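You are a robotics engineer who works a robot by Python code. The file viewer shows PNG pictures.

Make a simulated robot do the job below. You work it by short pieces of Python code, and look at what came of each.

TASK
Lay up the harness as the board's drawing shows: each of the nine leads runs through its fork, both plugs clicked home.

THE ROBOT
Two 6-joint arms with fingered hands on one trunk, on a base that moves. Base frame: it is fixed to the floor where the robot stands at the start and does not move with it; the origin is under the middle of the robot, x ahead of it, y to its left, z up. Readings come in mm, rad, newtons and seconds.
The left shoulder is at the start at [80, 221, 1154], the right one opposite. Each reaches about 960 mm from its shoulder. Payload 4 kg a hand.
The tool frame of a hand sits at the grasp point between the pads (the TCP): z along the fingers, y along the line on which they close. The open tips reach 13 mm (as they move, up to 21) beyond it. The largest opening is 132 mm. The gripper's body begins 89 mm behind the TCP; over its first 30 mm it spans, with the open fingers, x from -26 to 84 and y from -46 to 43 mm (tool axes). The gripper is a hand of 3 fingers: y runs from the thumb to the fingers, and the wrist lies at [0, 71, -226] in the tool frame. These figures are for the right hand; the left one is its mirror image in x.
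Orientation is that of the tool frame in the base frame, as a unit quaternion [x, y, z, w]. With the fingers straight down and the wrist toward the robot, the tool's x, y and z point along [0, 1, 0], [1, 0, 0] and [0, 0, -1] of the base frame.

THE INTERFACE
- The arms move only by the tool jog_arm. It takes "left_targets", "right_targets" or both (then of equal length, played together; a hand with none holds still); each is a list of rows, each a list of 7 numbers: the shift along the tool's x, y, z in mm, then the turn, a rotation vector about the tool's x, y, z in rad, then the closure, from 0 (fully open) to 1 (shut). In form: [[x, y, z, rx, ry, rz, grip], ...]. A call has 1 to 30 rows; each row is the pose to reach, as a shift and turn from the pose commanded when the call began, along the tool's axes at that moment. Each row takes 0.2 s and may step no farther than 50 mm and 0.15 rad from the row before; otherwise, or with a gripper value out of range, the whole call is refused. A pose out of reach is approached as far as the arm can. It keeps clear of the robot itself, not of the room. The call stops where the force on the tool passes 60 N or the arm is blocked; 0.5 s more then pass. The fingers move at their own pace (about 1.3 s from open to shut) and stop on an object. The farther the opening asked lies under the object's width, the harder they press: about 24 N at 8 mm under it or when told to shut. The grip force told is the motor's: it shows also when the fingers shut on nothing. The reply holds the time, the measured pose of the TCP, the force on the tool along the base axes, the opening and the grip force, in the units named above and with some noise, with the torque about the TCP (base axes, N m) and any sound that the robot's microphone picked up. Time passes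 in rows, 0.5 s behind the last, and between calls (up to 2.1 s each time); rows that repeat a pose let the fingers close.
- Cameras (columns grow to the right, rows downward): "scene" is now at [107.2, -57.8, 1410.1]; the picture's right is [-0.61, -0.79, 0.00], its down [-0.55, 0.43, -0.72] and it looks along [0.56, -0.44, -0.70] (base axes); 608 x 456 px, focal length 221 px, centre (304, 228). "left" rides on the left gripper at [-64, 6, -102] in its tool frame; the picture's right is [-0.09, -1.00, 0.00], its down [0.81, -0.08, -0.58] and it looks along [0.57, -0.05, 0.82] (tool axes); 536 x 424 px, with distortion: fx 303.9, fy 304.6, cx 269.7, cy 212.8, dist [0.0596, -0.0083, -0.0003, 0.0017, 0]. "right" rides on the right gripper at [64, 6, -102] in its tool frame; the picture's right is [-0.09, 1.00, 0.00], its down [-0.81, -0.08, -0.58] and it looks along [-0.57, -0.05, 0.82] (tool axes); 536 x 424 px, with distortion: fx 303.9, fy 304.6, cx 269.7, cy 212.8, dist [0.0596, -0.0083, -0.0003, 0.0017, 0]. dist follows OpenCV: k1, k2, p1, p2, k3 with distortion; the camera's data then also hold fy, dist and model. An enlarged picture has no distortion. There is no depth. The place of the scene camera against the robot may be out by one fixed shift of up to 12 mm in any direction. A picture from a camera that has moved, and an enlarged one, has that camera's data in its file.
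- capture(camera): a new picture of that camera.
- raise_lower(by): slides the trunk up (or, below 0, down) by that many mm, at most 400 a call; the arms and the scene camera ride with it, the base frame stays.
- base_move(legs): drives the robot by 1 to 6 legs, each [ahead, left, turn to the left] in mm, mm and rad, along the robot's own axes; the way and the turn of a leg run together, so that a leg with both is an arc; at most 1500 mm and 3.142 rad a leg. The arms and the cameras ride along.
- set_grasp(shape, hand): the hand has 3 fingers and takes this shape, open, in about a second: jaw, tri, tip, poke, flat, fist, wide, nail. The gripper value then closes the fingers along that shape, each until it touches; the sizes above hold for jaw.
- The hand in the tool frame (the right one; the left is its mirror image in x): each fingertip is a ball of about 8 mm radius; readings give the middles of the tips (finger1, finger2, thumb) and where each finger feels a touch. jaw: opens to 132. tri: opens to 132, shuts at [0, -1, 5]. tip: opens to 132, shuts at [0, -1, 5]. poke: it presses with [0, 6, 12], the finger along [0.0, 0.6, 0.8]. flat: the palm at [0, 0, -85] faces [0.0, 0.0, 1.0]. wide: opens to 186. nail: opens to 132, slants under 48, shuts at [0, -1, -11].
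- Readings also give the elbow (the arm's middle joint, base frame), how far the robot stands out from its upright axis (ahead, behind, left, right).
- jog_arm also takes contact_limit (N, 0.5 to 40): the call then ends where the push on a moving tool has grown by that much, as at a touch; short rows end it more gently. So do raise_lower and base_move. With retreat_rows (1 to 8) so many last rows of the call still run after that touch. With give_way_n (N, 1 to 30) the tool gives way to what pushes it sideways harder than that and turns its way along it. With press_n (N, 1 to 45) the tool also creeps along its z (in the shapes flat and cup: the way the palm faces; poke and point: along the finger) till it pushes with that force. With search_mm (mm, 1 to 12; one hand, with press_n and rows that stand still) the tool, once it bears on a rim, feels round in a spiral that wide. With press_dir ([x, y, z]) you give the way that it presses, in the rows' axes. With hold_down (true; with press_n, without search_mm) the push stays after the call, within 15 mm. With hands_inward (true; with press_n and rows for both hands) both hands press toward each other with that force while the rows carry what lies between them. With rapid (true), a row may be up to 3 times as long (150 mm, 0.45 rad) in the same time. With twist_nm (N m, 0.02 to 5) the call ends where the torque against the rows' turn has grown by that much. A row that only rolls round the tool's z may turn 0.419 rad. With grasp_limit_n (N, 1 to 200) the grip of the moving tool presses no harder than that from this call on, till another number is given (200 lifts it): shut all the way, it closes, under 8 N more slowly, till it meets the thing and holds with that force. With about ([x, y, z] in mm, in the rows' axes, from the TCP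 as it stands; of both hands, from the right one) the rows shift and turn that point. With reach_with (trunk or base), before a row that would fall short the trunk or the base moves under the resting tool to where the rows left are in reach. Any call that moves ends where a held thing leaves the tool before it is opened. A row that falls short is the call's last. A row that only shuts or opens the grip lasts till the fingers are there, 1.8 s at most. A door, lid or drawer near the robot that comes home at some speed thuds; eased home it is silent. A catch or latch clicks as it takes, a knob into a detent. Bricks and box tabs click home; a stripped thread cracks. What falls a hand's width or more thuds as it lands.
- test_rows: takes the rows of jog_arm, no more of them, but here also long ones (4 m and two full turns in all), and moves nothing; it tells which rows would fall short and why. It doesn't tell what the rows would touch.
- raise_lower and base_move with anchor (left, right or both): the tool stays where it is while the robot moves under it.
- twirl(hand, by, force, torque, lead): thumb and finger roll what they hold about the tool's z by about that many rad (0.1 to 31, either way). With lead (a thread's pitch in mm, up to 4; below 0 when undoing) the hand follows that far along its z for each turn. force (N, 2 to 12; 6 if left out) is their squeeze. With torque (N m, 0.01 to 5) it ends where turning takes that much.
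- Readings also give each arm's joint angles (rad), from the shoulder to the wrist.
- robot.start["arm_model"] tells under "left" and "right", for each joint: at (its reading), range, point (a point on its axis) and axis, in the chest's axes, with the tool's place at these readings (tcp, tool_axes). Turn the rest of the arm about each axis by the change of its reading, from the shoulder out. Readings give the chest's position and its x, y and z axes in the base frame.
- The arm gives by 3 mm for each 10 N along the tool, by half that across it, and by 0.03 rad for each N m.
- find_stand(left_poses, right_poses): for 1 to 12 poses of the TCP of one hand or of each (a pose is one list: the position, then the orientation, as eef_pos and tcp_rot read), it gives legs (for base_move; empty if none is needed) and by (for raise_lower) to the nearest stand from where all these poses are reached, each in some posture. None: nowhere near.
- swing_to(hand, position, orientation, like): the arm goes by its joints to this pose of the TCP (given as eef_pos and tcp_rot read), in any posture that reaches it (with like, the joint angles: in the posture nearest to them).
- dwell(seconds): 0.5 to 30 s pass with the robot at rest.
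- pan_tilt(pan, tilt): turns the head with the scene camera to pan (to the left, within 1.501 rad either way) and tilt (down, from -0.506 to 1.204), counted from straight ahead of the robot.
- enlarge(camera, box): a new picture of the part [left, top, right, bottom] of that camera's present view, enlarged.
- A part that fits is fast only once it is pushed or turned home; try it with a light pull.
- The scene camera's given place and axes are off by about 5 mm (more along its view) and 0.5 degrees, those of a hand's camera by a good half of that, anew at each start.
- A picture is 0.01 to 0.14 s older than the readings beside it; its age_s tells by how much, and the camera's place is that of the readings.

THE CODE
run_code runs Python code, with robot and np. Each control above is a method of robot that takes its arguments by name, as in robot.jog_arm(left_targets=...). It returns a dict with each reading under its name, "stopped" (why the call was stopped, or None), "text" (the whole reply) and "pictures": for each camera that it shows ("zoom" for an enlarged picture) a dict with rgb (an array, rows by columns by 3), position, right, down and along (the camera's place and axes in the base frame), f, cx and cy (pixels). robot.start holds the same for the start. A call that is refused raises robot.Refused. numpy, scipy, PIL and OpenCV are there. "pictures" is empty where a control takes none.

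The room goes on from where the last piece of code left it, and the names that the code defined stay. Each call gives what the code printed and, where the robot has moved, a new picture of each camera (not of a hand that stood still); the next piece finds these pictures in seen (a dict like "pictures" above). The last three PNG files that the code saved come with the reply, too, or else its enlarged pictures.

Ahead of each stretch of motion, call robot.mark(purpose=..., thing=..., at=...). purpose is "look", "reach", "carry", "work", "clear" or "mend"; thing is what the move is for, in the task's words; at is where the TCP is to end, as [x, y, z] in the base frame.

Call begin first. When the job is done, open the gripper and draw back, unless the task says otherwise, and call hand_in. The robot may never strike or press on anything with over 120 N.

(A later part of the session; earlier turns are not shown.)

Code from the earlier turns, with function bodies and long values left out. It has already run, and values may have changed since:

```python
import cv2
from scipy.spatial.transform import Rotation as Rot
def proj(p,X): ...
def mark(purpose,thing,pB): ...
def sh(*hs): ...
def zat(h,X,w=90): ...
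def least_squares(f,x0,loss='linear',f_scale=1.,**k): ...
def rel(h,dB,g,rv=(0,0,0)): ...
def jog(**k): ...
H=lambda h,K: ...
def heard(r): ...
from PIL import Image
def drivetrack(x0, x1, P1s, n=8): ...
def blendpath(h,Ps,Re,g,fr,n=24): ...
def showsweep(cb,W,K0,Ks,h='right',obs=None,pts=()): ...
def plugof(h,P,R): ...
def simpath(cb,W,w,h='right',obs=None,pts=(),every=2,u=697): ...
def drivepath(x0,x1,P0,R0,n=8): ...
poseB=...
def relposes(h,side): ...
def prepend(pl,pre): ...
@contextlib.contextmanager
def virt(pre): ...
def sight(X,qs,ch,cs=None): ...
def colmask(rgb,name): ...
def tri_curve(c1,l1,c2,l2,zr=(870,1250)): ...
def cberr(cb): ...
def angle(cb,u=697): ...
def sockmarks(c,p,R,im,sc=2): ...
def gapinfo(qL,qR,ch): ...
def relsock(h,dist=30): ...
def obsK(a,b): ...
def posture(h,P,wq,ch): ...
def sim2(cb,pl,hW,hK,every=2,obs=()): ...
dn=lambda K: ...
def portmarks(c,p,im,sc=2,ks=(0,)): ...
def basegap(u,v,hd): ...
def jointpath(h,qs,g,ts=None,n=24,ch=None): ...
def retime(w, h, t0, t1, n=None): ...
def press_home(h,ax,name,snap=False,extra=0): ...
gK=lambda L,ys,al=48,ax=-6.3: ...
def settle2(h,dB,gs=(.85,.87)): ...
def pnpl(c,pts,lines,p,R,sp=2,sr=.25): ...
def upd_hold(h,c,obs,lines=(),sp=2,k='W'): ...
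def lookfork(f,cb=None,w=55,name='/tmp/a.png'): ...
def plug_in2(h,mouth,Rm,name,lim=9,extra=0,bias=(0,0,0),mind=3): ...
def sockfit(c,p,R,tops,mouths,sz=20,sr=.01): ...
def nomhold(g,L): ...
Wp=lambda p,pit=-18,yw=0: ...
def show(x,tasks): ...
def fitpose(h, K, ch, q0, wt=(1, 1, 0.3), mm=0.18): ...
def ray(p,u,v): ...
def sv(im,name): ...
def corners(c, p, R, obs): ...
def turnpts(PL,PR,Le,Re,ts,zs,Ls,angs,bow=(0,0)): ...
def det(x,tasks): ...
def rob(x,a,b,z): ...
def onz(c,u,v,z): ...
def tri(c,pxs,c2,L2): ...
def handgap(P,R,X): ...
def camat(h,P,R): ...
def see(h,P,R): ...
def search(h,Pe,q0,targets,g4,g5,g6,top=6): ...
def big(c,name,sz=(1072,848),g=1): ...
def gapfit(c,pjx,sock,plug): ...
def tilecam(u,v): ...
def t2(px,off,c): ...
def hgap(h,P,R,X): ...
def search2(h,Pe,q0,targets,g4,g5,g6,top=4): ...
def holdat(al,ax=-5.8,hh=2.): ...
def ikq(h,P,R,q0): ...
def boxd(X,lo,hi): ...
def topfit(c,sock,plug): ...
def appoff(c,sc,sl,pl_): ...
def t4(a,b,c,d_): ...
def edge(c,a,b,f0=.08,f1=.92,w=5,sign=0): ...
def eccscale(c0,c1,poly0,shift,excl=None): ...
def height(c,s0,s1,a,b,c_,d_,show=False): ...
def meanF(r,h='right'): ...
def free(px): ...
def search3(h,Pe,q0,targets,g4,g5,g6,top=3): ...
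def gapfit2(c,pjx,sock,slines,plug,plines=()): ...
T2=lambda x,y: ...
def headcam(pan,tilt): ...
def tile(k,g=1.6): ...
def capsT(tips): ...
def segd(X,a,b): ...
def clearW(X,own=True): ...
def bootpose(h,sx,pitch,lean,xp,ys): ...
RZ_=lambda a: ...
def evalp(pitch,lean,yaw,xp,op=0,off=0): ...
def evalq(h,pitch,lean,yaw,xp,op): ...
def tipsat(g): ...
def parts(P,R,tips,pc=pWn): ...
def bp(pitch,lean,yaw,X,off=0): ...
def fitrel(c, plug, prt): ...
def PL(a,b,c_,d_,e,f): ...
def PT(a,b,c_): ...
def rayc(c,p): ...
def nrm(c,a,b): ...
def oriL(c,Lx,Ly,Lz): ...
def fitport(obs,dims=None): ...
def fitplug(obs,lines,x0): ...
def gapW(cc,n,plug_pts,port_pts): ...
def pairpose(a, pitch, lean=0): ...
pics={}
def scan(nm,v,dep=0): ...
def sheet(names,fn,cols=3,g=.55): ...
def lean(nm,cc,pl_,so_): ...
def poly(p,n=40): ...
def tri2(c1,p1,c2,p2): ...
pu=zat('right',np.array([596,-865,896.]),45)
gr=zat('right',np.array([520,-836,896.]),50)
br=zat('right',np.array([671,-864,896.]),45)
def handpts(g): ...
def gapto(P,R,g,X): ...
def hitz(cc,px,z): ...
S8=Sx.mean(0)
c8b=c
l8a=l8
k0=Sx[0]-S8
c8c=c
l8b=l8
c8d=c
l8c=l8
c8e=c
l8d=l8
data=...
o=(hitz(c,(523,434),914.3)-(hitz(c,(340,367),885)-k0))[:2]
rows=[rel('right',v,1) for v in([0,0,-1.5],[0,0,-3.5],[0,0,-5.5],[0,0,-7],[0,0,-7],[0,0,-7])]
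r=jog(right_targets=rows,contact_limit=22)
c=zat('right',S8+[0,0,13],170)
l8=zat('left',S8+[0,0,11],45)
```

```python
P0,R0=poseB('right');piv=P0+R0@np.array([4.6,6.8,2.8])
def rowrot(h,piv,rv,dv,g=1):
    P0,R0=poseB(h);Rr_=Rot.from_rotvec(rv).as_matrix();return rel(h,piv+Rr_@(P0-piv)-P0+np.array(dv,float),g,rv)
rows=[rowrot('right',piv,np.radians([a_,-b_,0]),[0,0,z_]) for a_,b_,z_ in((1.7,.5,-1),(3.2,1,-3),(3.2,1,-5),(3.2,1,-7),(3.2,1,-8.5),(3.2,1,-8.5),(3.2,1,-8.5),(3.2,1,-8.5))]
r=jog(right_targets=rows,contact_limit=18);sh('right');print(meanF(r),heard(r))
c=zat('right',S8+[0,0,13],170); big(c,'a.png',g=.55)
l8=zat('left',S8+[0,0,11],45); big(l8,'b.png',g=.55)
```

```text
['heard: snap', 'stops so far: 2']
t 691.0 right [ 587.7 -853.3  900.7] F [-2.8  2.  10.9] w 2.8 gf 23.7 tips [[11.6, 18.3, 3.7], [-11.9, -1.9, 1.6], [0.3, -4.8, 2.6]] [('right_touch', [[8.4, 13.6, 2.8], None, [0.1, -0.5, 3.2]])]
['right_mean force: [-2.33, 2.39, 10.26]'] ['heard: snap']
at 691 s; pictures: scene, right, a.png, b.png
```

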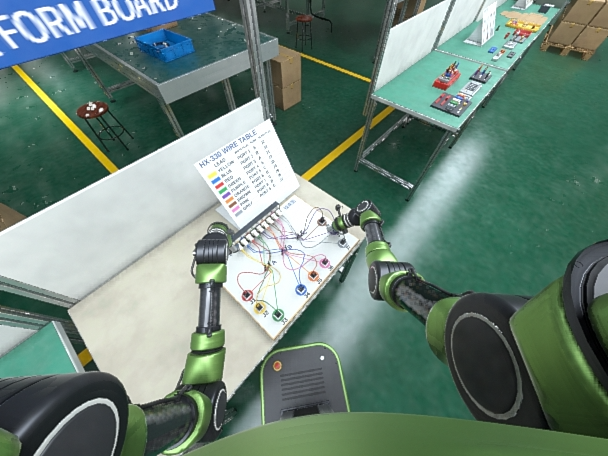

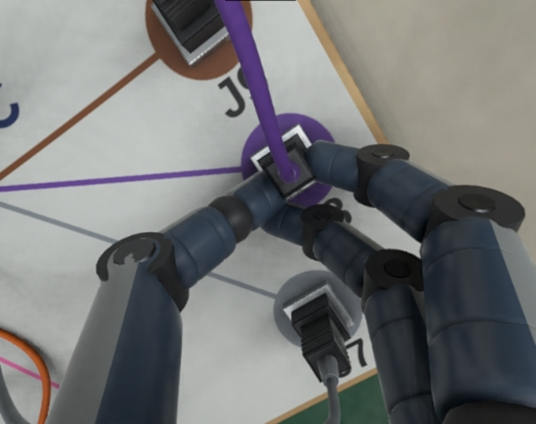

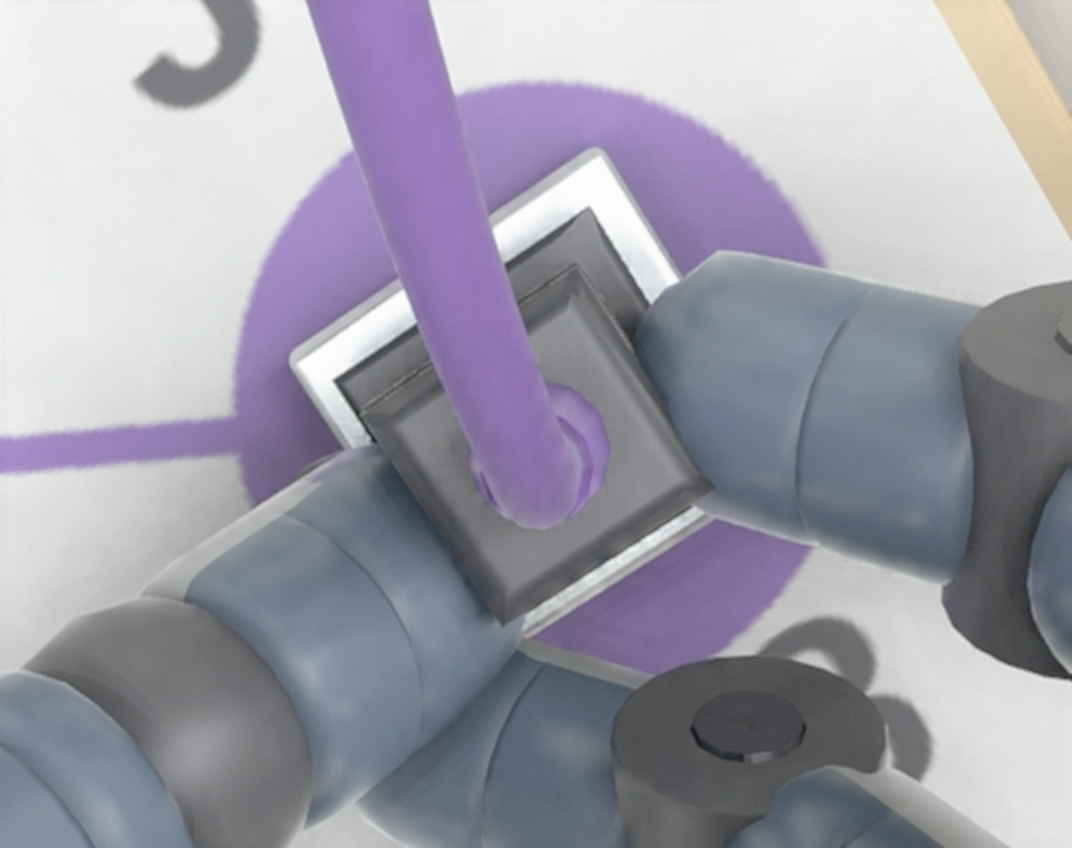

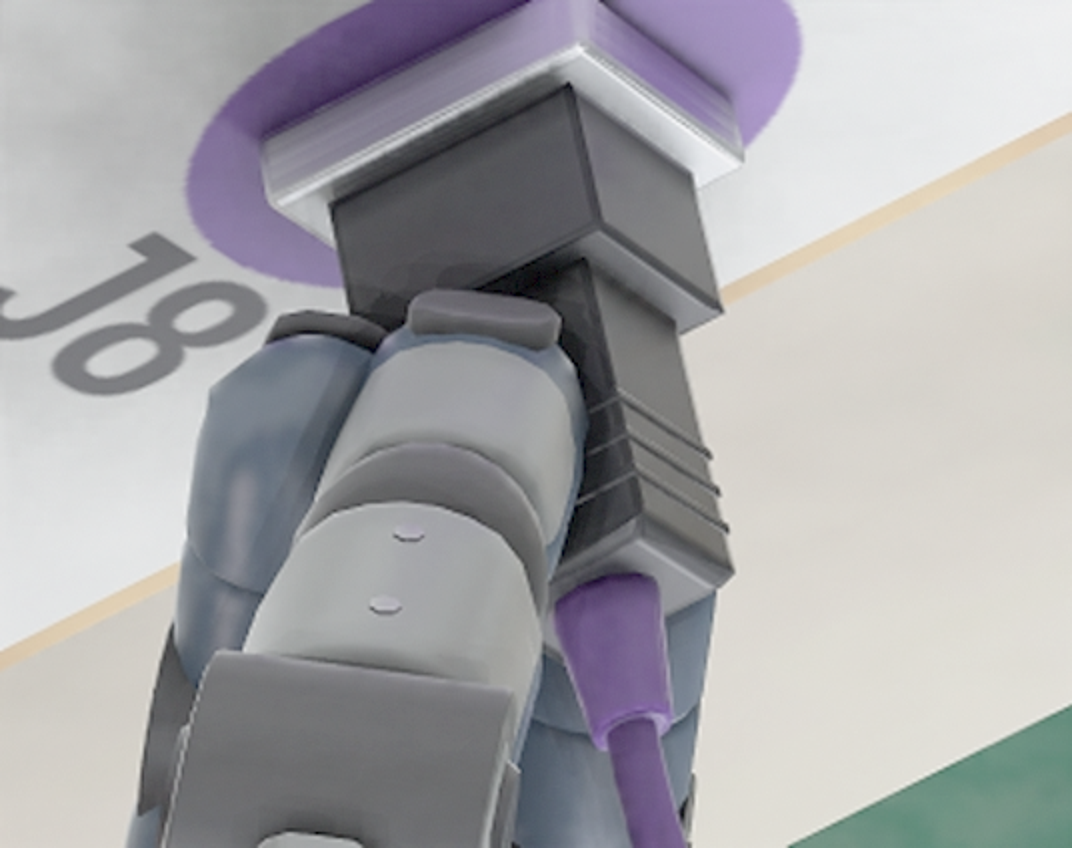

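```python
c8f=c;l8f=l8
rows=[rel('right',v,1) for v in([-.6,.4,2],[-1.2,.8,4.2],[-1.3,.8,6.2],[-1.3,.8,7.4],[-1.3,.8,7.4],[-1.3,.8,7.4],[-1.3,.8,7.4])]
r=jog(right_targets=rows);sh('right');print(meanF(r),heard(r))
c=zat('right',S8+[0,0,13],170); big(c,'a.png',g=.55)
l8=zat('left',S8+[0,0,11],45); big(l8,'b.png',g=.55)
```

```text
['stops so far: 2']
t 692.9 right [ 587.6 -852.   902.6] F [ 0.2 -0.4 -1. ] w 2.6 gf 24.2 tips [[11.8, 19.1, 4.0], [-11.9, -1.9, 1.6], [0.3, -4.8, 2.6]] [('right_touch', [[9.4, 14.0, 4.8], None, [-0.5, -1.3, 3.5]])]
['right_mean force: [-0.22, -1.82, -0.82]'] []
at 693 s; pictures: scene, a.png, b.png
```

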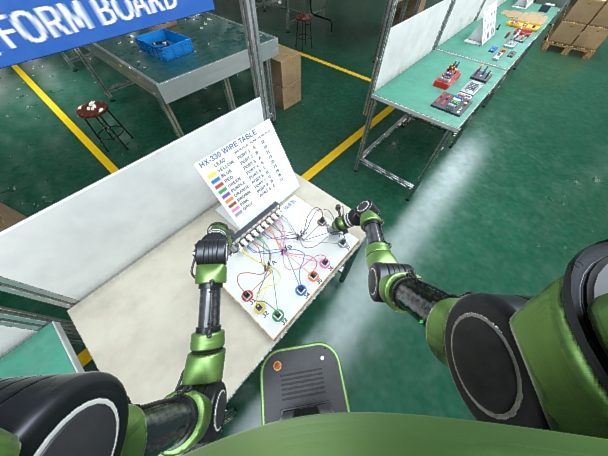

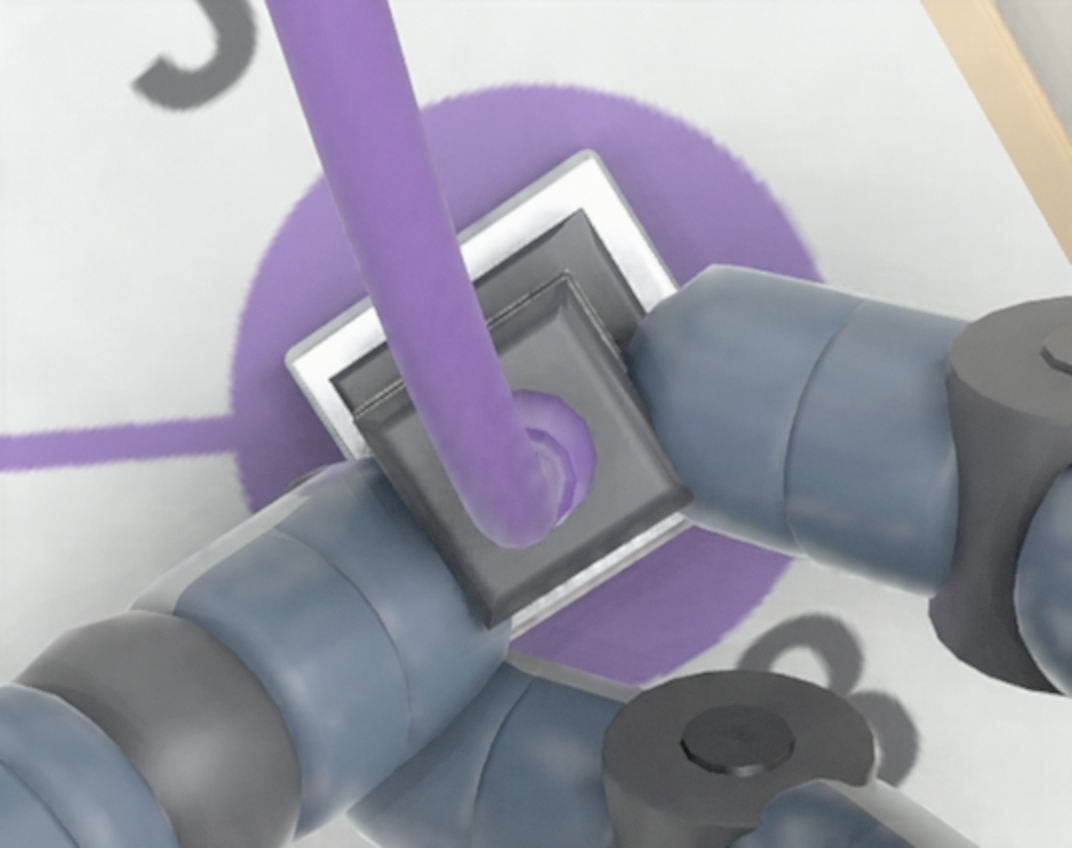

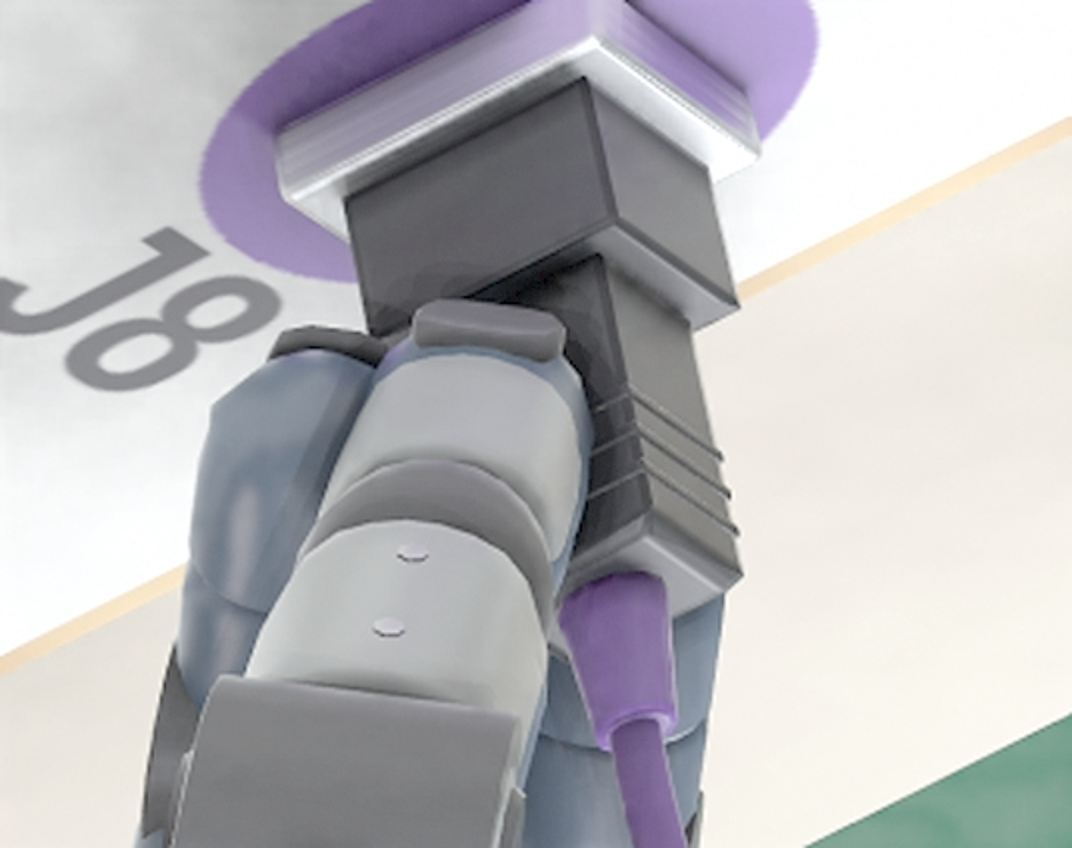

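```python
c8g=c;l8g=l8
rows=[rel('right',v,1) for v in([.1,-.7,.8],[.2,-1.3,1.7],[.2,-1.4,2.4],[.2,-1.4,2.4],[.2,-1.4,2.4],[.2,-1.4,2.4])]
r=jog(right_targets=rows);sh('right');print(meanF(r),heard(r))
c=zat('right',S8+[0,0,13],170); big(c,'a.png',g=.55)
l8=zat('left',S8+[0,0,11],45); big(l8,'b.png',g=.55)
```

```text
['stops so far: 2']
t 694.2 right [ 588.6 -854.1  904.3] F [ 0.3  0.7 -6.2] w 1.6 gf 24.2 tips [[11.8, 18.0, 3.6], [-11.9, -1.9, 1.6], [0.3, -4.8, 2.6]] [('right_touch', [[8.6, 14.6, 3.6], None, [-0.5, -0.8, 4.8]])]
['right_mean force: [1.34, 0.47, -6.49]'] []
at 694 s; pictures: scene, a.png, b.png
```

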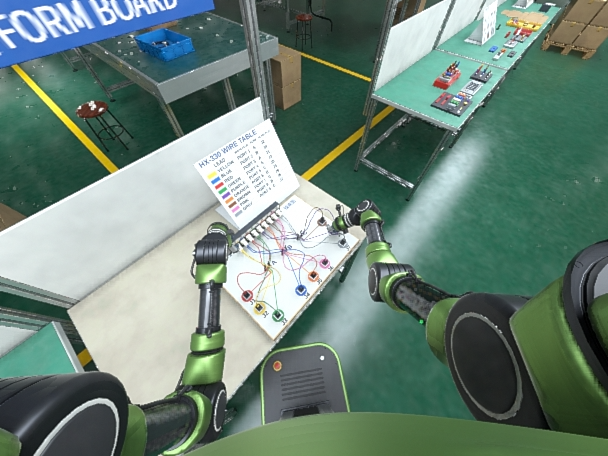

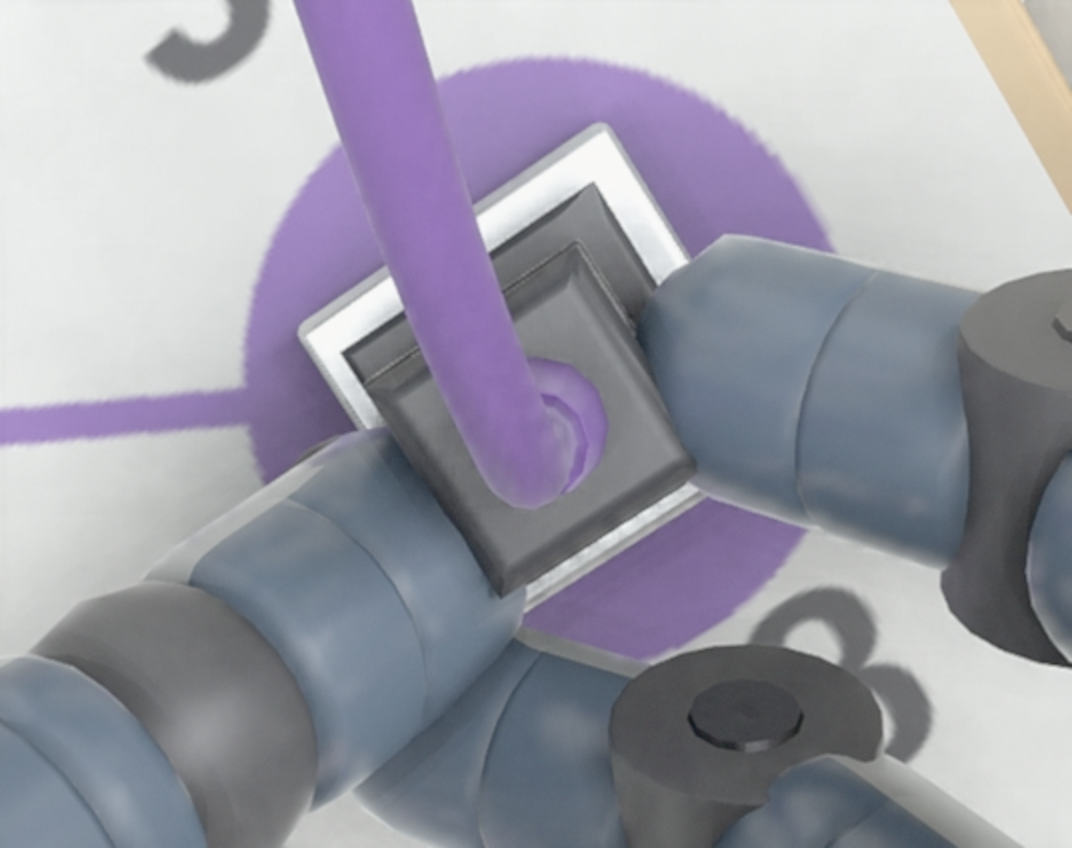

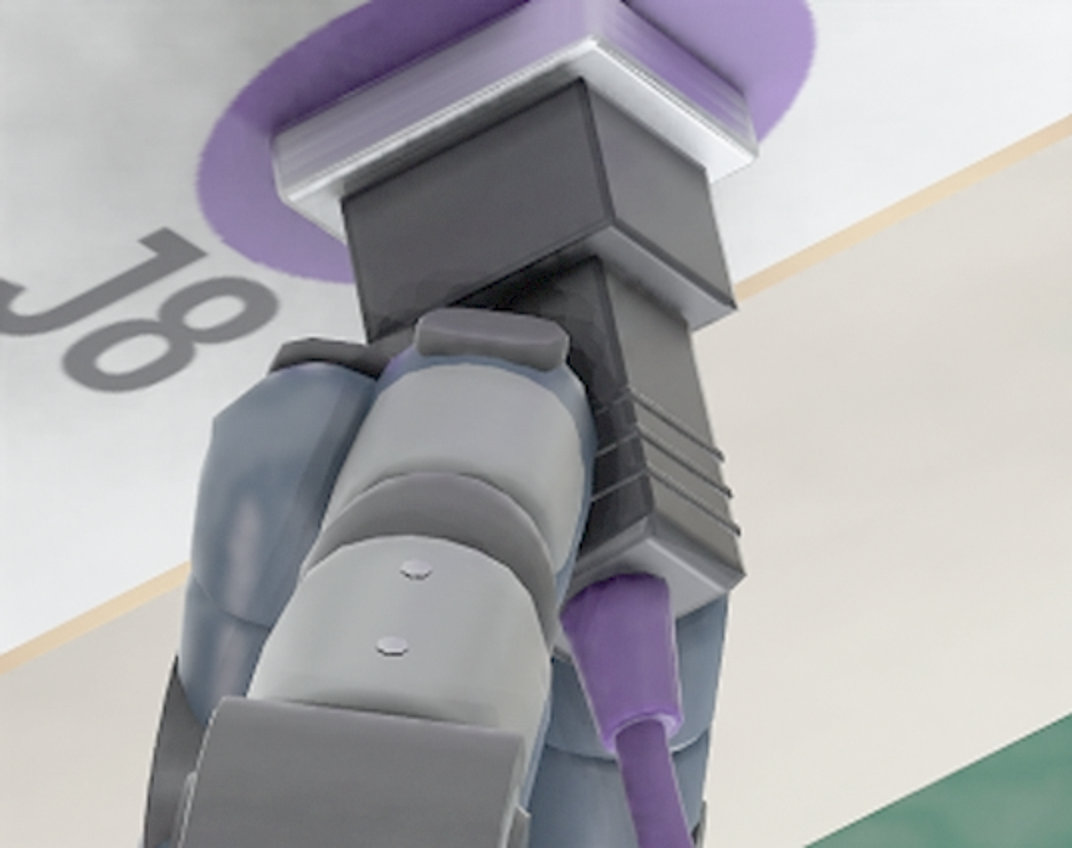

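```python
c8h=c;l8h=l8
def state(nm,ct,bb,sc_,cl_,s1,s2,p1,p2):
    o=(hitz(ct,bb,907.3)-(hitz(ct,sc_,885)-k0))[:2];tl=o/27.
    A=S8+[10.3,10.3,0];B=S8+[10.3,-10.3,0]
    sh_=(np.array(s1)+np.array(s2))/2-(proj(cl_,A)+proj(cl_,B))
    def f(x):
        Rp=Rot.from_rotvec([-tl[1],tl[0],x[1]]).as_matrix();C=S8+[0,0,-5+x[0]]
        return np.r_[proj(cl_,C+Rp@[7.6,7.1,5])*2+sh_-p1,proj(cl_,C+Rp@[7.6,-7.1,25.6])*2+sh_-p2]
    s_=least_squares(f,[0,0]);print(nm,'top offset',o.round(2),'tilt deg',np.degrees(tl).round(1),'gap %.2f'%s_.x[0],s_.fun.round(1))
state('snap 10N',c8f,(540,453),(335,378),l8f,(597,229),(724,312),(583,258),(735,573))
state('0.8N',c8g,(526,461),(330,378),l8g,(613,222),(740,307),(600,253),(743,574))
state('6.5N',c8h,(538,428),(343,353),l8h,(610,223),(737,308),(597,257),(746,574))
```

```text
snap 10N top offset [0.14 0.3 ] tilt deg [0.3 0.6] gap 0.49 [ 0.9  3.  -2.8 -2.5]
0.8N top offset [-0.18  0.83] tilt deg [-0.4  1.8] gap 0.58 [ 0.9  2.2 -1.2 -2.1]
6.5N top offset [0.2  0.45] tilt deg [0.4 1. ] gap 0.82 [ 1.3  2.  -0.3 -2.1]
at 694 s; pictures: none, as the robot has not moved
```

```python
mark('clear','purple lead, black plug in J8',poseB('right')[0]+[-10,4,60])
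rows=[rel('right',[.3,.2,-2.5],1),rel('right',[.4,.3,-5],1),rel('right',[.4,.3,-5],1),rel('right',[.4,.3,-4.2],.76)]
r=jog(right_targets=rows+[rel('right',[.4,.3,-4.2],.76),rel('right',[-1,1,4],.76),rel('right',[-4,2,20],.76),rel('right',[-8,3,42],.76),rel('right',[-11,4,55],.76)]);sh('right');print(heard(r))
l8=zat('left',S8+[0,0,11],45); big(l8,'a.png',g=.55)
wL=zat('left',np.array([650,-830,930.]),150); big(wL,'b.png',g=.8)
wS=zat('scene',np.array([660,-820,930.]),60); big(wS,'c.png',g=.8)
```

```text
['stops so far: 2']
t 697.3 right [ 577.  -848.8  958.5] F [-0.2 -0.3  0.2] w 31.9 gf 0.0 tips [[11.6, 23.8, 5.3], [-11.8, 23.3, 5.4], [0.6, -23.6, 3.9]] []
[]
at 697 s; pictures: scene, right, a.png, b.png, c.png
```

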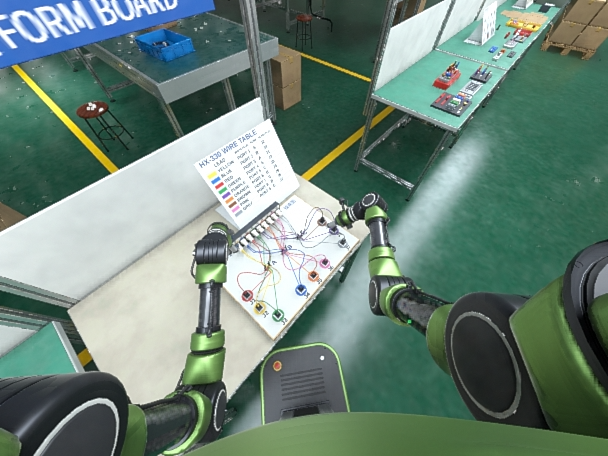

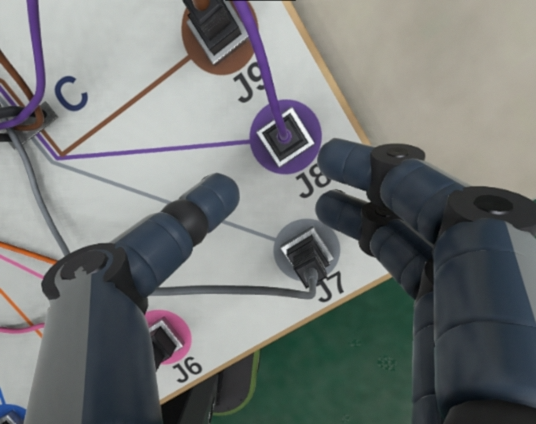

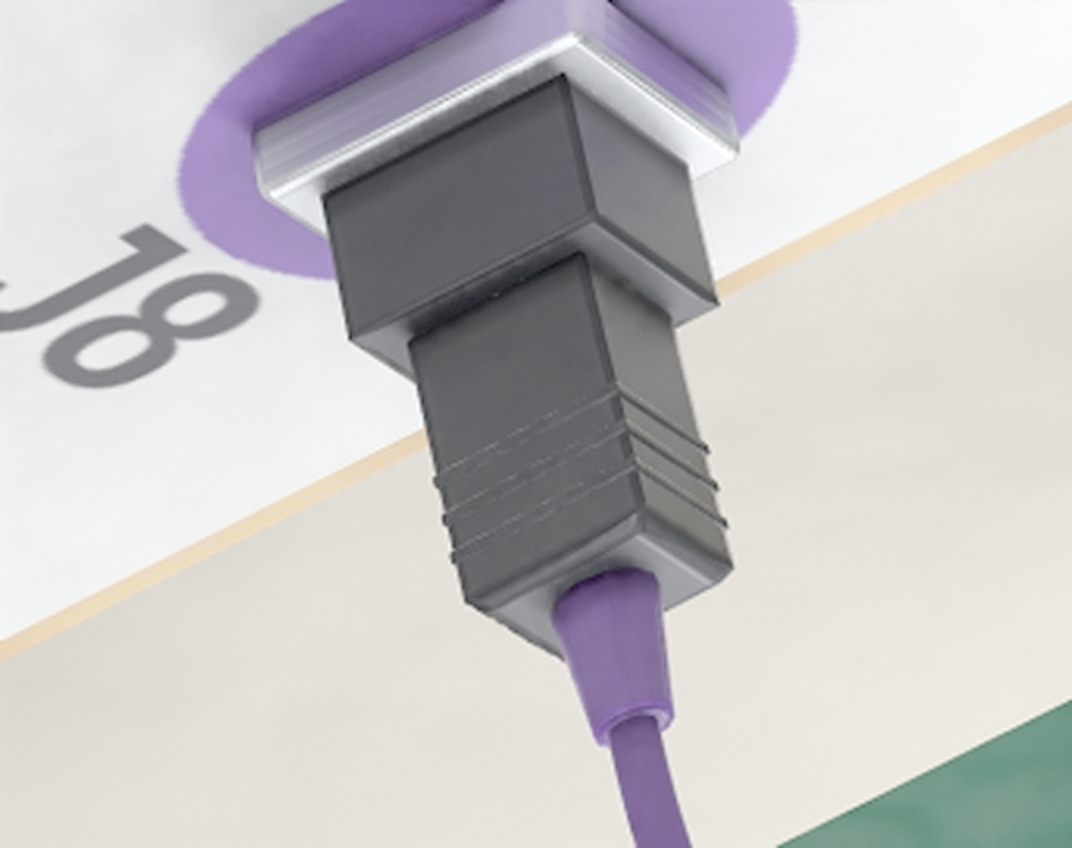

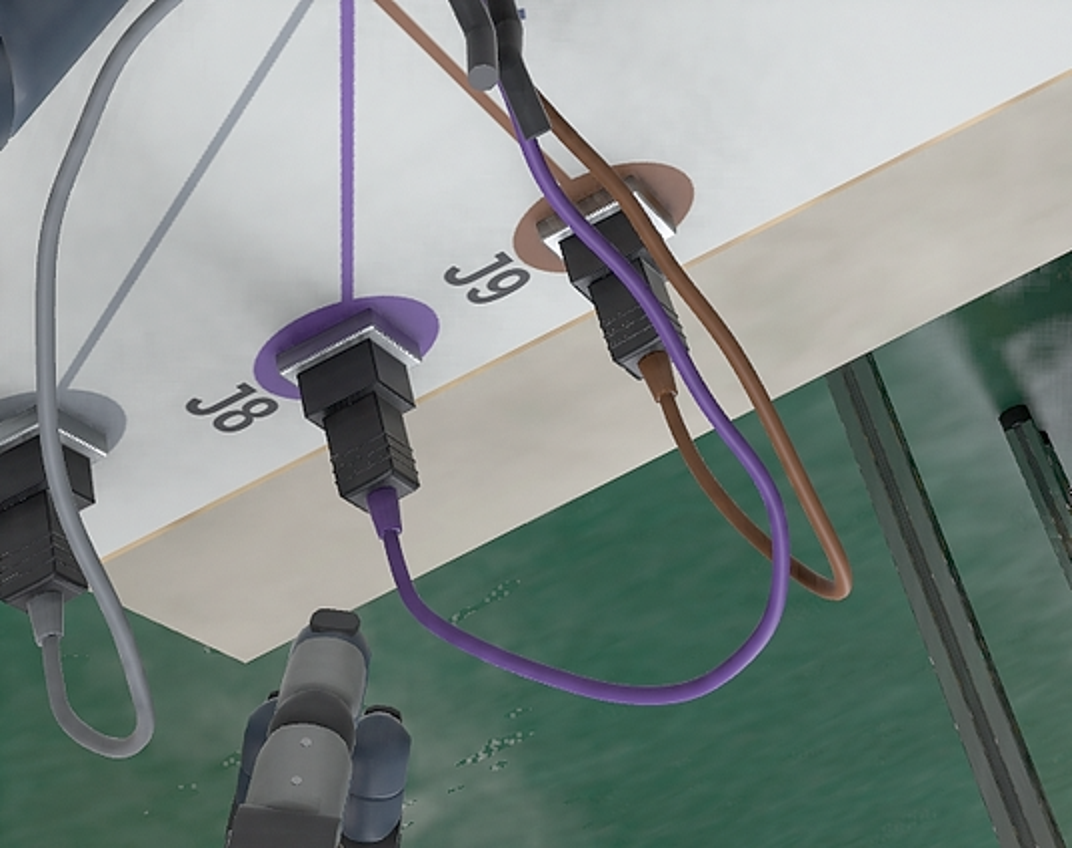

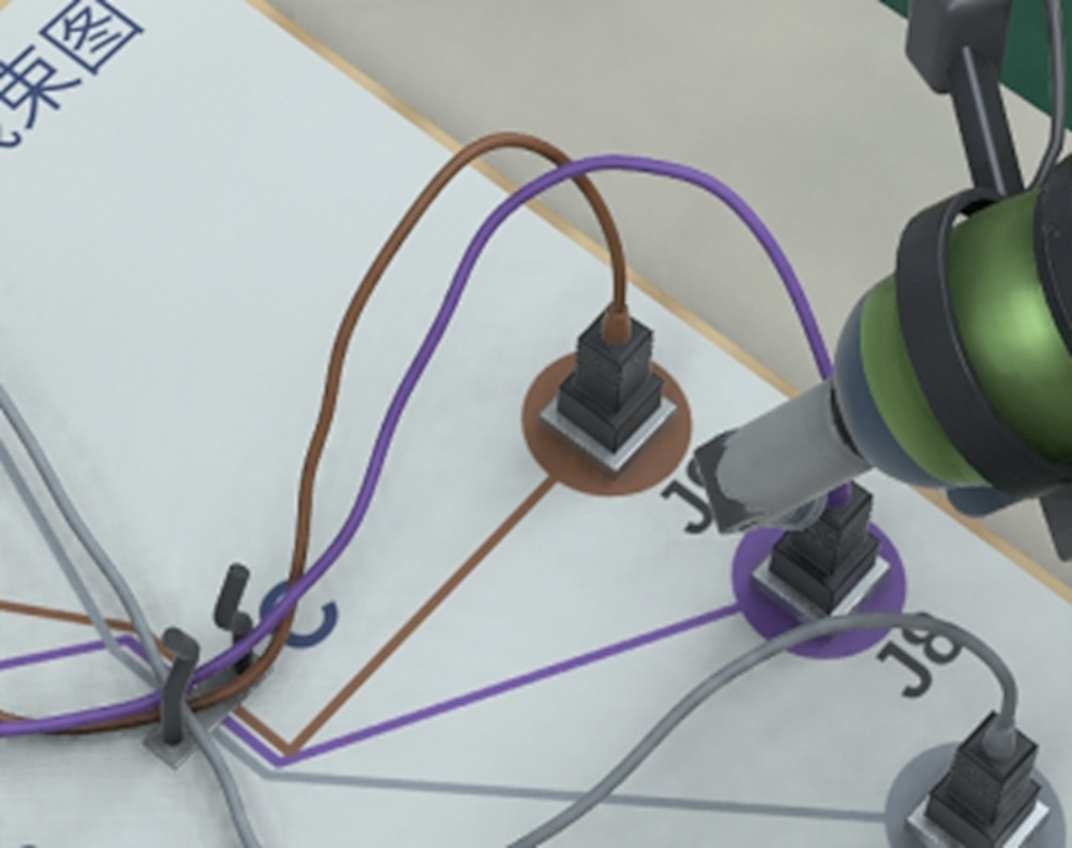

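```python
t8=zat('right',S8+[0,0,13],90); big(t8,'a.png',g=.55)
t9=zat('right',np.array([669,-862,896.]),90); big(t9,'b.png',g=.55)
t7=zat('right',np.array([519,-834,896.]),90); big(t7,'c.png',g=.55)
l8i=l8
```

```text
at 697 s; pictures: a.png, b.png, c.png
```

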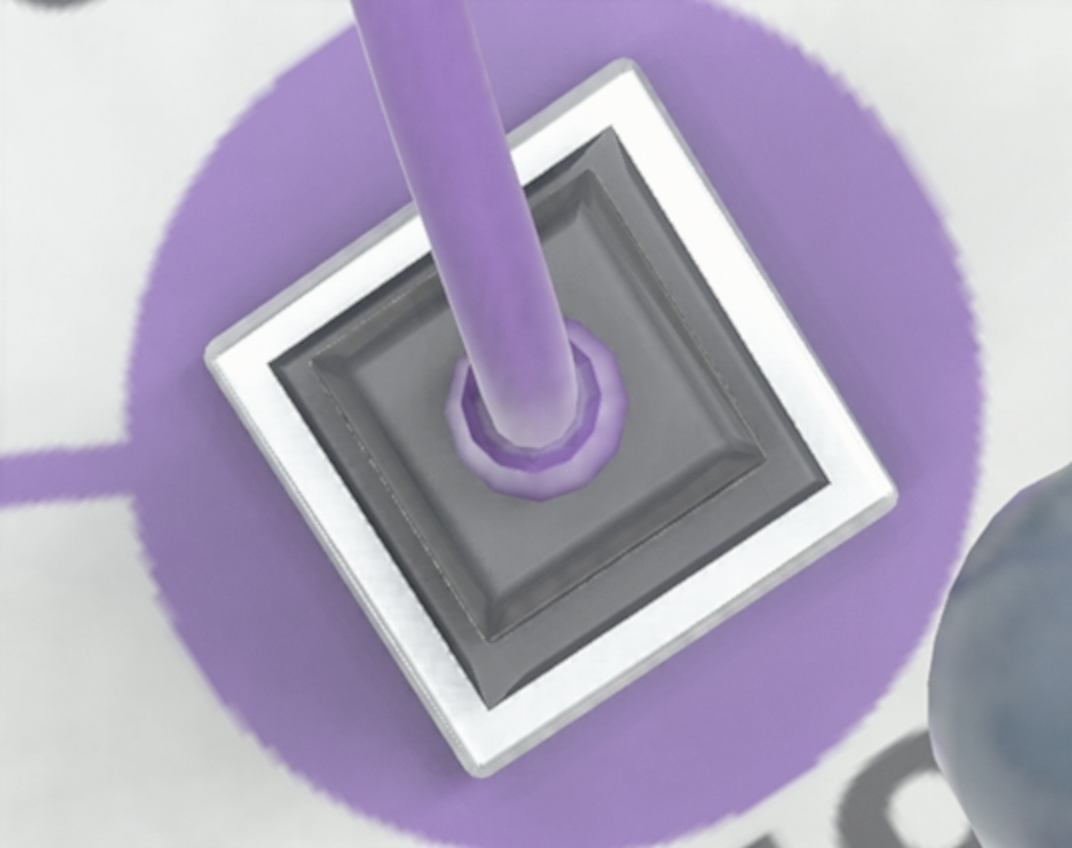

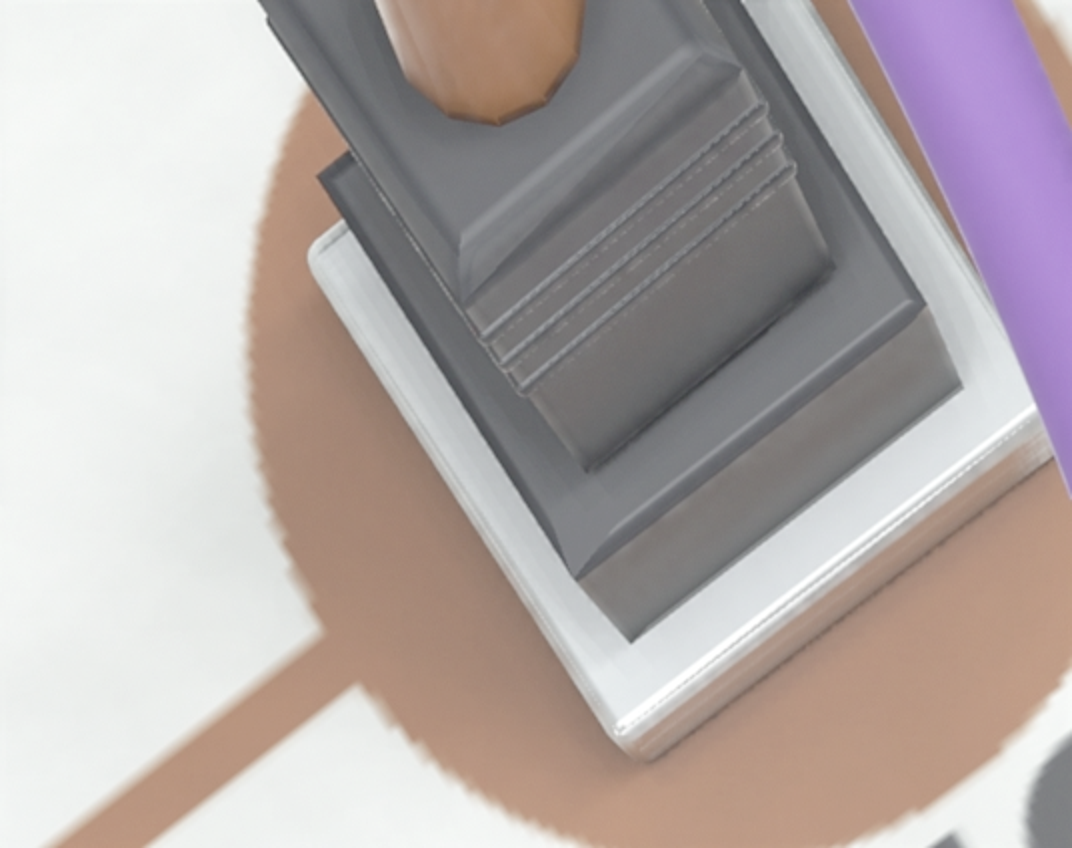

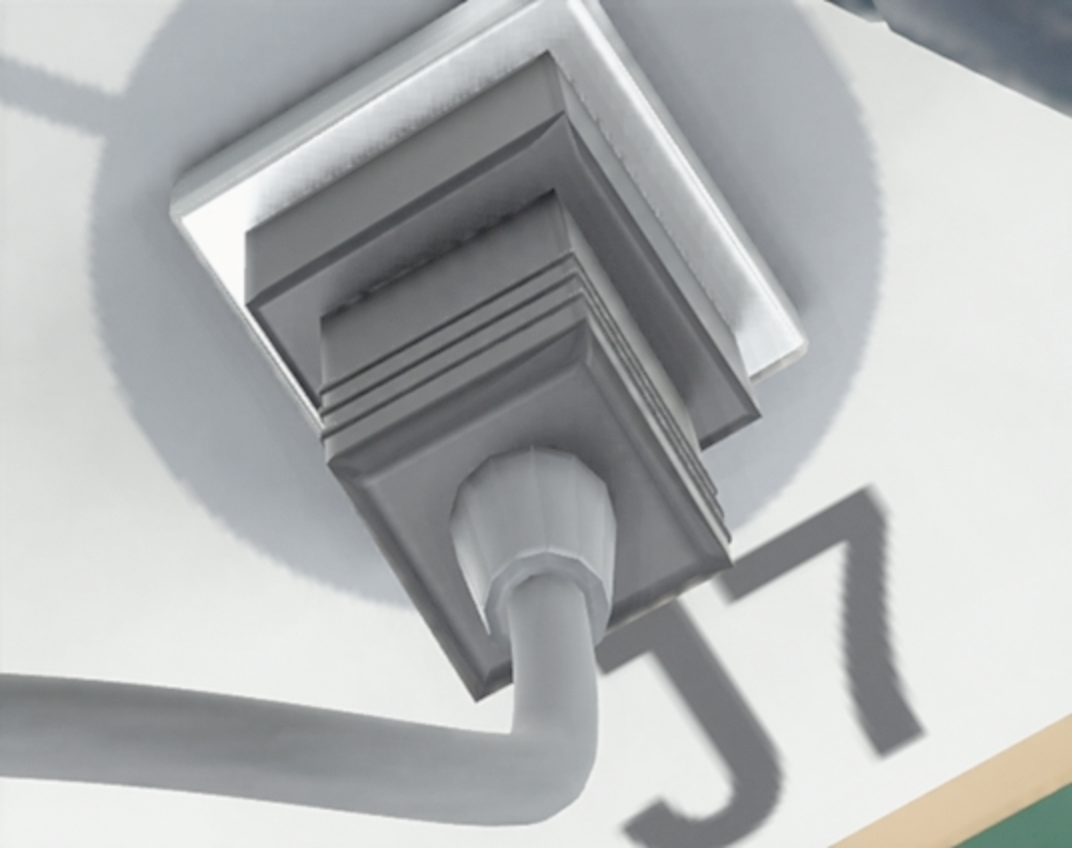

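```python
Sx8=np.array([hitz(t8,p,885) for p in[(270,364),(612,126),(831,483),(489,710)]]);C8=Sx8.mean(0)
print('purple boot base',(hitz(t8,(537,408),907.3)-C8).round(2),'end',(hitz(t8,(531,400),916.5)-C8).round(2),'ribs',(np.mean([hitz(t8,p,902) for p in[(308,361),(592,168),(767,458),(489,643)]],0)-C8).round(2))
def fitK(cc,sock,plug,C0):
    # sock: (sx,sy,top?),px ; plug: (sx,sy,height above its underside),px
    def rs(x): 
        R=RZ_(x[3]);return np.concatenate([proj(cc,x[:3]+R@[a*10.33,b*10.33,0 if t else -x[4]])*2-px for (a,b,t),px in sock]+[[(x[2]-885)*2,(x[4]-11.5)*3]])
    s1=least_squares(rs,np.r_[C0,0,11.5]);C=s1.x[:3];Rs_=RZ_(s1.x[3])
    def rp(x):
        R=Rs_@Rot.from_rotvec(x[3:]).as_matrix()
        return np.concatenate([proj(cc,C+x[:3]+R@(np.array([a*7.6,b*7.1,h+5]))-[0,0,5])*2-px for (a,b,h),px in plug]+[x[:2]*6])
    s2=least_squares(rp,np.zeros(6));print('socket',C.round(1),'h %.1f'%s1.x[4],'rms %.1f'%np.sqrt(np.mean(s1.fun**2)),'| plug shift',s2.x[:3].round(2),'lean U,V',np.degrees([s2.x[4],-s2.x[3]]).round(1),'twist %.1f'%np.degrees(s2.x[5]),'rms %.1f'%np.sqrt(np.mean(s2.fun**2)));return C
print('purple');fitK(l8i,[((1,1,1),(595,219)),((1,-1,1),(719,304)),((-1,1,1),(349,339)),((1,1,0),(563,73)),((-1,1,0),(323,195))],[((1,1,0),(581,251)),((-1,1,0),(409,342)),((1,-1,20.6),(734,568)),((-1,1,20.6),(465,602)),((1,1,20.6),(641,528))],S8)
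print('grey');fitK(t7,[((1,1,1),(247,304)),((1,-1,1),(565,113)),((-1,-1,1),(762,416)),((1,1,0),(246,233)),((1,-1,0),(548,51))],[((1,1,0),(321,317)),((1,-1,0),(554,189)),((1,1,20.6),(327,461)),((-1,1,20.6),(478,701)),((-1,-1,20.6),(734,567)),((1,-1,20.6),(587,320))],[519,-834,885])
print('brown');S9=fitK(t9,[((-1,1,1),(578,579)),((-1,-1,1),(925,305)),((1,1,1),(316,177)),((-1,1,0),(632,643)),((-1,-1,0),(962,386))],[((-1,1,0),(591,471)),((-1,-1,0),(833,266)),((-1,1,20.6),(462,303)),((-1,-1,20.6),(743,72))],[669,-862,885])
print('brown far');fitK(br,[((1,1,1),(314,197)),((-1,1,1),(322,545)),((-1,-1,1),(478,755)),((-1,1,0),(131,616)),((-1,-1,0),(296,813))],[((1,1,0),(346,274)),((1,1,20.6),(689,137)),((-1,1,20.6),(706,392)),((-1,-1,20.6),(809,543)),((-1,-1,0),(465,668))],[669,-862,885])
print('purple far, before');fitK(pu,[((1,1,1),(288,234)),((-1,1,1),(296,602)),((-1,-1,1),(454,751)),((-1,1,0),(100,650)),((-1,-1,0),(266,795)),((1,1,0),(93,289))],[((1,1,0),(325,308)),((-1,1,0),(338,568)),((1,1,20.6),(678,199)),((-1,1,20.6),(698,465)),((-1,-1,20.6),(795,574)),((-1,-1,0),(443,671))],S8)
print('grey far');fitK(gr,[((1,1,1),(287,245)),((-1,1,1),(291,609)),((-1,-1,1),(455,704)),((-1,1,0),(106,641)),((-1,-1,0),(276,735)),((1,1,0),(102,285))],[((1,1,0),(321,309)),((-1,1,0),(322,564)),((1,1,20.6),(656,237)),((-1,1,20.6),(660,495)),((-1,-1,20.6),(768,579)),((-1,-1,0),(438,640))],[519,-834,885])
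print('red');fitK(pics['cRd'],[((-1,1,1),(381,660)),((-1,-1,1),(785,676)),((1,1,1),(350,352)),((-1,1,0),(355,825)),((-1,-1,0),(752,840))],[((-1,1,0),(439,598)),((-1,-1,0),(730,610)),((-1,1,20.6),(486,270)),((-1,-1,20.6),(792,285)),((1,1,20.6),(464,47)),((1,-1,20.6),(762,69))],[671,-373,885])
```

```text
purple boot base [ 0.67  0.06 22.3 ] end [ 0.95  0.06 31.5 ] ribs [ 0.66  0.04 17.  ]
purple
socket [ 596.4 -864.3  885.6] h 11.9 rms 1.2 | plug shift [ 0.43 -0.14 -0.13] lean U,V [-2.1 -3.9] twist 2.1 rms 3.6
grey
socket [ 520.1 -832.9  886.4] h 11.5 rms 1.3 | plug shift [ 0.16 -0.03  1.84] lean U,V [ 1.5 -0.9] twist -2.3 rms 3.5
brown
socket [ 668.4 -864.   886.2] h 11.8 rms 1.8 | plug shift [-0.71 -0.07  3.86] lean U,V [ 1.1 -0.5] twist 1.6 rms 2.5
brown far
socket [ 666.3 -862.7  886.7] h 11.6 rms 1.7 | plug shift [0.03 0.04 0.6 ] lean U,V [ 1.8 -0.1] twist 0.2 rms 1.4
purple far, before
socket [ 591.6 -861.6  886.8] h 11.7 rms 1.6 | plug shift [ 0.04 -0.07  0.71] lean U,V [ 2.  -1.1] twist 0.5 rms 1.9
grey far
socket [ 517.2 -831.1  886.6] h 11.7 rms 1.3 | plug shift [ 0.1  -0.12  0.48] lean U,V [0.5 0.7] twist -2.1 rms 1.9
red
socket [ 668.1 -373.9  886.1] h 11.6 rms 1.7 | plug shift [-0.22 -0.29  1.37] lean U,V [0.9 1. ] twist -1.2 rms 3.9
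at 697 s; pictures: none, as the robot has not moved
```

```python
def arch(c1,p1,c2,p2,X0,n=30):
    P1=poly(p1,n);P2=poly(p2,700);off=proj(c2,X0)*2-np.array(p2[0]);off1=proj(c1,X0)*2-np.array(p1[0])
    E=np.array([[tri2(c1,a+off1,c2,b+off)[1] for b in P2[::2]] for a in P1]);P2=P2[::2]
    # monotone matching
    m=E.shape[1];D=np.full(E.shape,1e9);D[0,0]=0;Bk=np.zeros(E.shape,int);st=m/n
    for i in range(1,n):
        for j in range(m):
            lo=max(0,j-int(3*st));k_=np.arange(lo,j+1);cst=D[i-1,k_]+.004*(j-k_-st)**2;b_=np.argmin(cst);D[i,j]=cst[b_]+E[i,j];Bk[i,j]=k_[b_]
    j=int(np.argmin(D[-1]));js=[j]
    for i in range(n-1,0,-1): j=Bk[i,j];js.append(j)
    js=js[::-1];return np.array([tri2(c1,P1[i]+off1,c2,P2[j]+off)[0] for i,j in enumerate(js)]),np.array([E[i,j] for i,j in enumerate(js)])
print(wS['rgb'].shape)
BR3,e=arch(wL,[(668,398),(690,460),(740,528),(800,575),(835,592),(842,572),(815,505),(770,410),(720,330),(665,258),(620,190),(545,108)],wS,[(618,308),(620,255),(600,195),(560,155),(510,138),(460,160),(400,232),(350,315),(328,400),(308,480),(300,560),(280,640)],np.array([669.8,-863,916.5]))
print(np.c_[BR3.round(),e.round(1)][::2])
PU3,e=arch(wL,[(391,535),(400,580),(430,620),(510,660),(610,693),(680,693),(745,660),(778,590),(775,510),(740,445),(695,385),(655,310),(600,245),(550,190),(528,135),(505,90)],wS,[(843,462),(845,420),(825,360),(790,275),(745,205),(690,172),(620,161),(550,178),(490,225),(450,300),(405,390),(375,470),(345,540),(290,598),(220,660)],np.array([595,-864,916.5]),36)
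print(np.c_[PU3.round(),e.round(1)][::2])
```

```text
(456, 608, 3)
[[ 670.  -863.   916.     0. ]
 [ 670.  -863.   931.     0.2]
 [ 673.  -864.   945.     0.1]
 [ 680.  -862.   958.     0.2]
 [ 690.  -853.   973.     0.2]
 [ 699.  -846.   977.     2.4]
 [ 702.  -830.   971.     0.1]
 [ 703.  -820.   963.     0.1]
 [ 704.  -810.   955.     0.1]
 [ 703.  -801.   946.     0.1]
 [ 701.  -795.   936.     0.1]
 [ 699.  -788.   927.     0.1]
 [ 697.  -782.   916.     0.2]
 [ 694.  -776.   906.     0.1]
 [ 691.  -770.   895.     0. ]]
[[ 595.  -864.   916.     0. ]
 [ 596.  -863.   932.     0.1]
 [ 604.  -865.   945.     0. ]
 [ 615.  -869.   955.     0. ]
 [ 627.  -872.   965.     0.1]
 [ 640.  -873.   972.     0.3]
 [ 658.  -860.   982.     0.1]
 [ 671.  -853.   982.     5.9]
 [ 678.  -859.   970.     8.9]
 [ 683.  -865.   957.     5.4]
 [ 688.  -860.   947.     0. ]
 [ 689.  -839.   941.     0. ]
 [ 687.  -827.   932.     0.1]
 [ 687.  -819.   921.     0.3]
 [ 685.  -807.   912.     0.2]
 [ 682.  -797.   904.     0.2]
 [ 679.  -787.   894.     0.1]
 [ 681.  -777.   884.     0.2]]
at 697 s; pictures: none, as the robot has not moved
```

```python
ks=np.array([1216/1072,912/848])
BR3,e=arch(wL,[(668,398),(690,460),(740,528),(800,575),(835,592),(842,572),(815,505),(770,410),(720,330),(665,258),(620,190),(545,108)],wS,np.array([(618,308),(620,255),(600,195),(560,155),(510,138),(460,160),(400,232),(350,315),(328,400),(308,480),(300,560),(280,640)])*ks,np.array([669.8,-863,916.5]))
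print(np.c_[BR3.round(),e.round(1)][::2])
PU3,e=arch(wL,[(391,535),(400,580),(430,620),(510,660),(610,693),(680,693),(745,660),(778,590),(775,510),(740,445),(695,385),(655,310),(600,245),(550,190),(528,135),(505,90)],wS,np.array([(843,462),(845,420),(825,360),(790,275),(745,205),(690,172),(620,161),(550,178),(490,225),(450,300),(405,390),(375,470),(345,540),(290,598),(220,660)])*ks,np.array([595,-864,916.5]),36)
print(np.c_[PU3.round(),e.round(1)][::2])
im=np.ascontiguousarray(np.array(Image.fromarray(wS['rgb']).resize((1216,912))))
for X in np.r_[BR3,PU3]: cv2.circle(im,tuple(int(v) for v in proj(wS,X)*2),4,(255,0,0),1)
Image.fromarray(im).save('a.png')
```

```text
[[ 670.  -863.   916.     0. ]
 [ 670.  -863.   931.     0. ]
 [ 673.  -864.   945.     0.3]
 [ 680.  -863.   958.     0.1]
 [ 689.  -856.   972.     0. ]
 [ 703.  -832.   982.     0.1]
 [ 705.  -818.   976.     0.2]
 [ 706.  -808.   968.     0.1]
 [ 707.  -797.   960.     0. ]
 [ 706.  -790.   951.     0.2]
 [ 704.  -784.   942.     0. ]
 [ 702.  -777.   933.     0. ]
 [ 700.  -770.   923.     0.1]
 [ 697.  -765.   913.     0.1]
 [ 694.  -759.   903.     0.1]]
[[ 595.  -864.   916.     0. ]
 [ 596.  -863.   932.     0. ]
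 [ 604.  -866.   945.     0.3]
 [ 615.  -869.   955.     0.3]
 [ 627.  -872.   965.     0.3]
 [ 640.  -874.   972.     0.1]
 [ 655.  -870.   979.     0.2]
 [ 672.  -857.   982.     0.1]
 [ 684.  -850.   976.     1.5]
 [ 691.  -841.   968.     0.1]
 [ 694.  -831.   959.     0.1]
 [ 693.  -819.   950.     0.1]
 [ 692.  -807.   942.     0.1]
 [ 692.  -798.   932.     0.1]
 [ 690.  -788.   923.     0.3]
 [ 687.  -777.   915.     0.1]
 [ 685.  -768.   906.     0.1]
 [ 687.  -757.   897.     0.1]]
at 697 s; pictures: a.png
```

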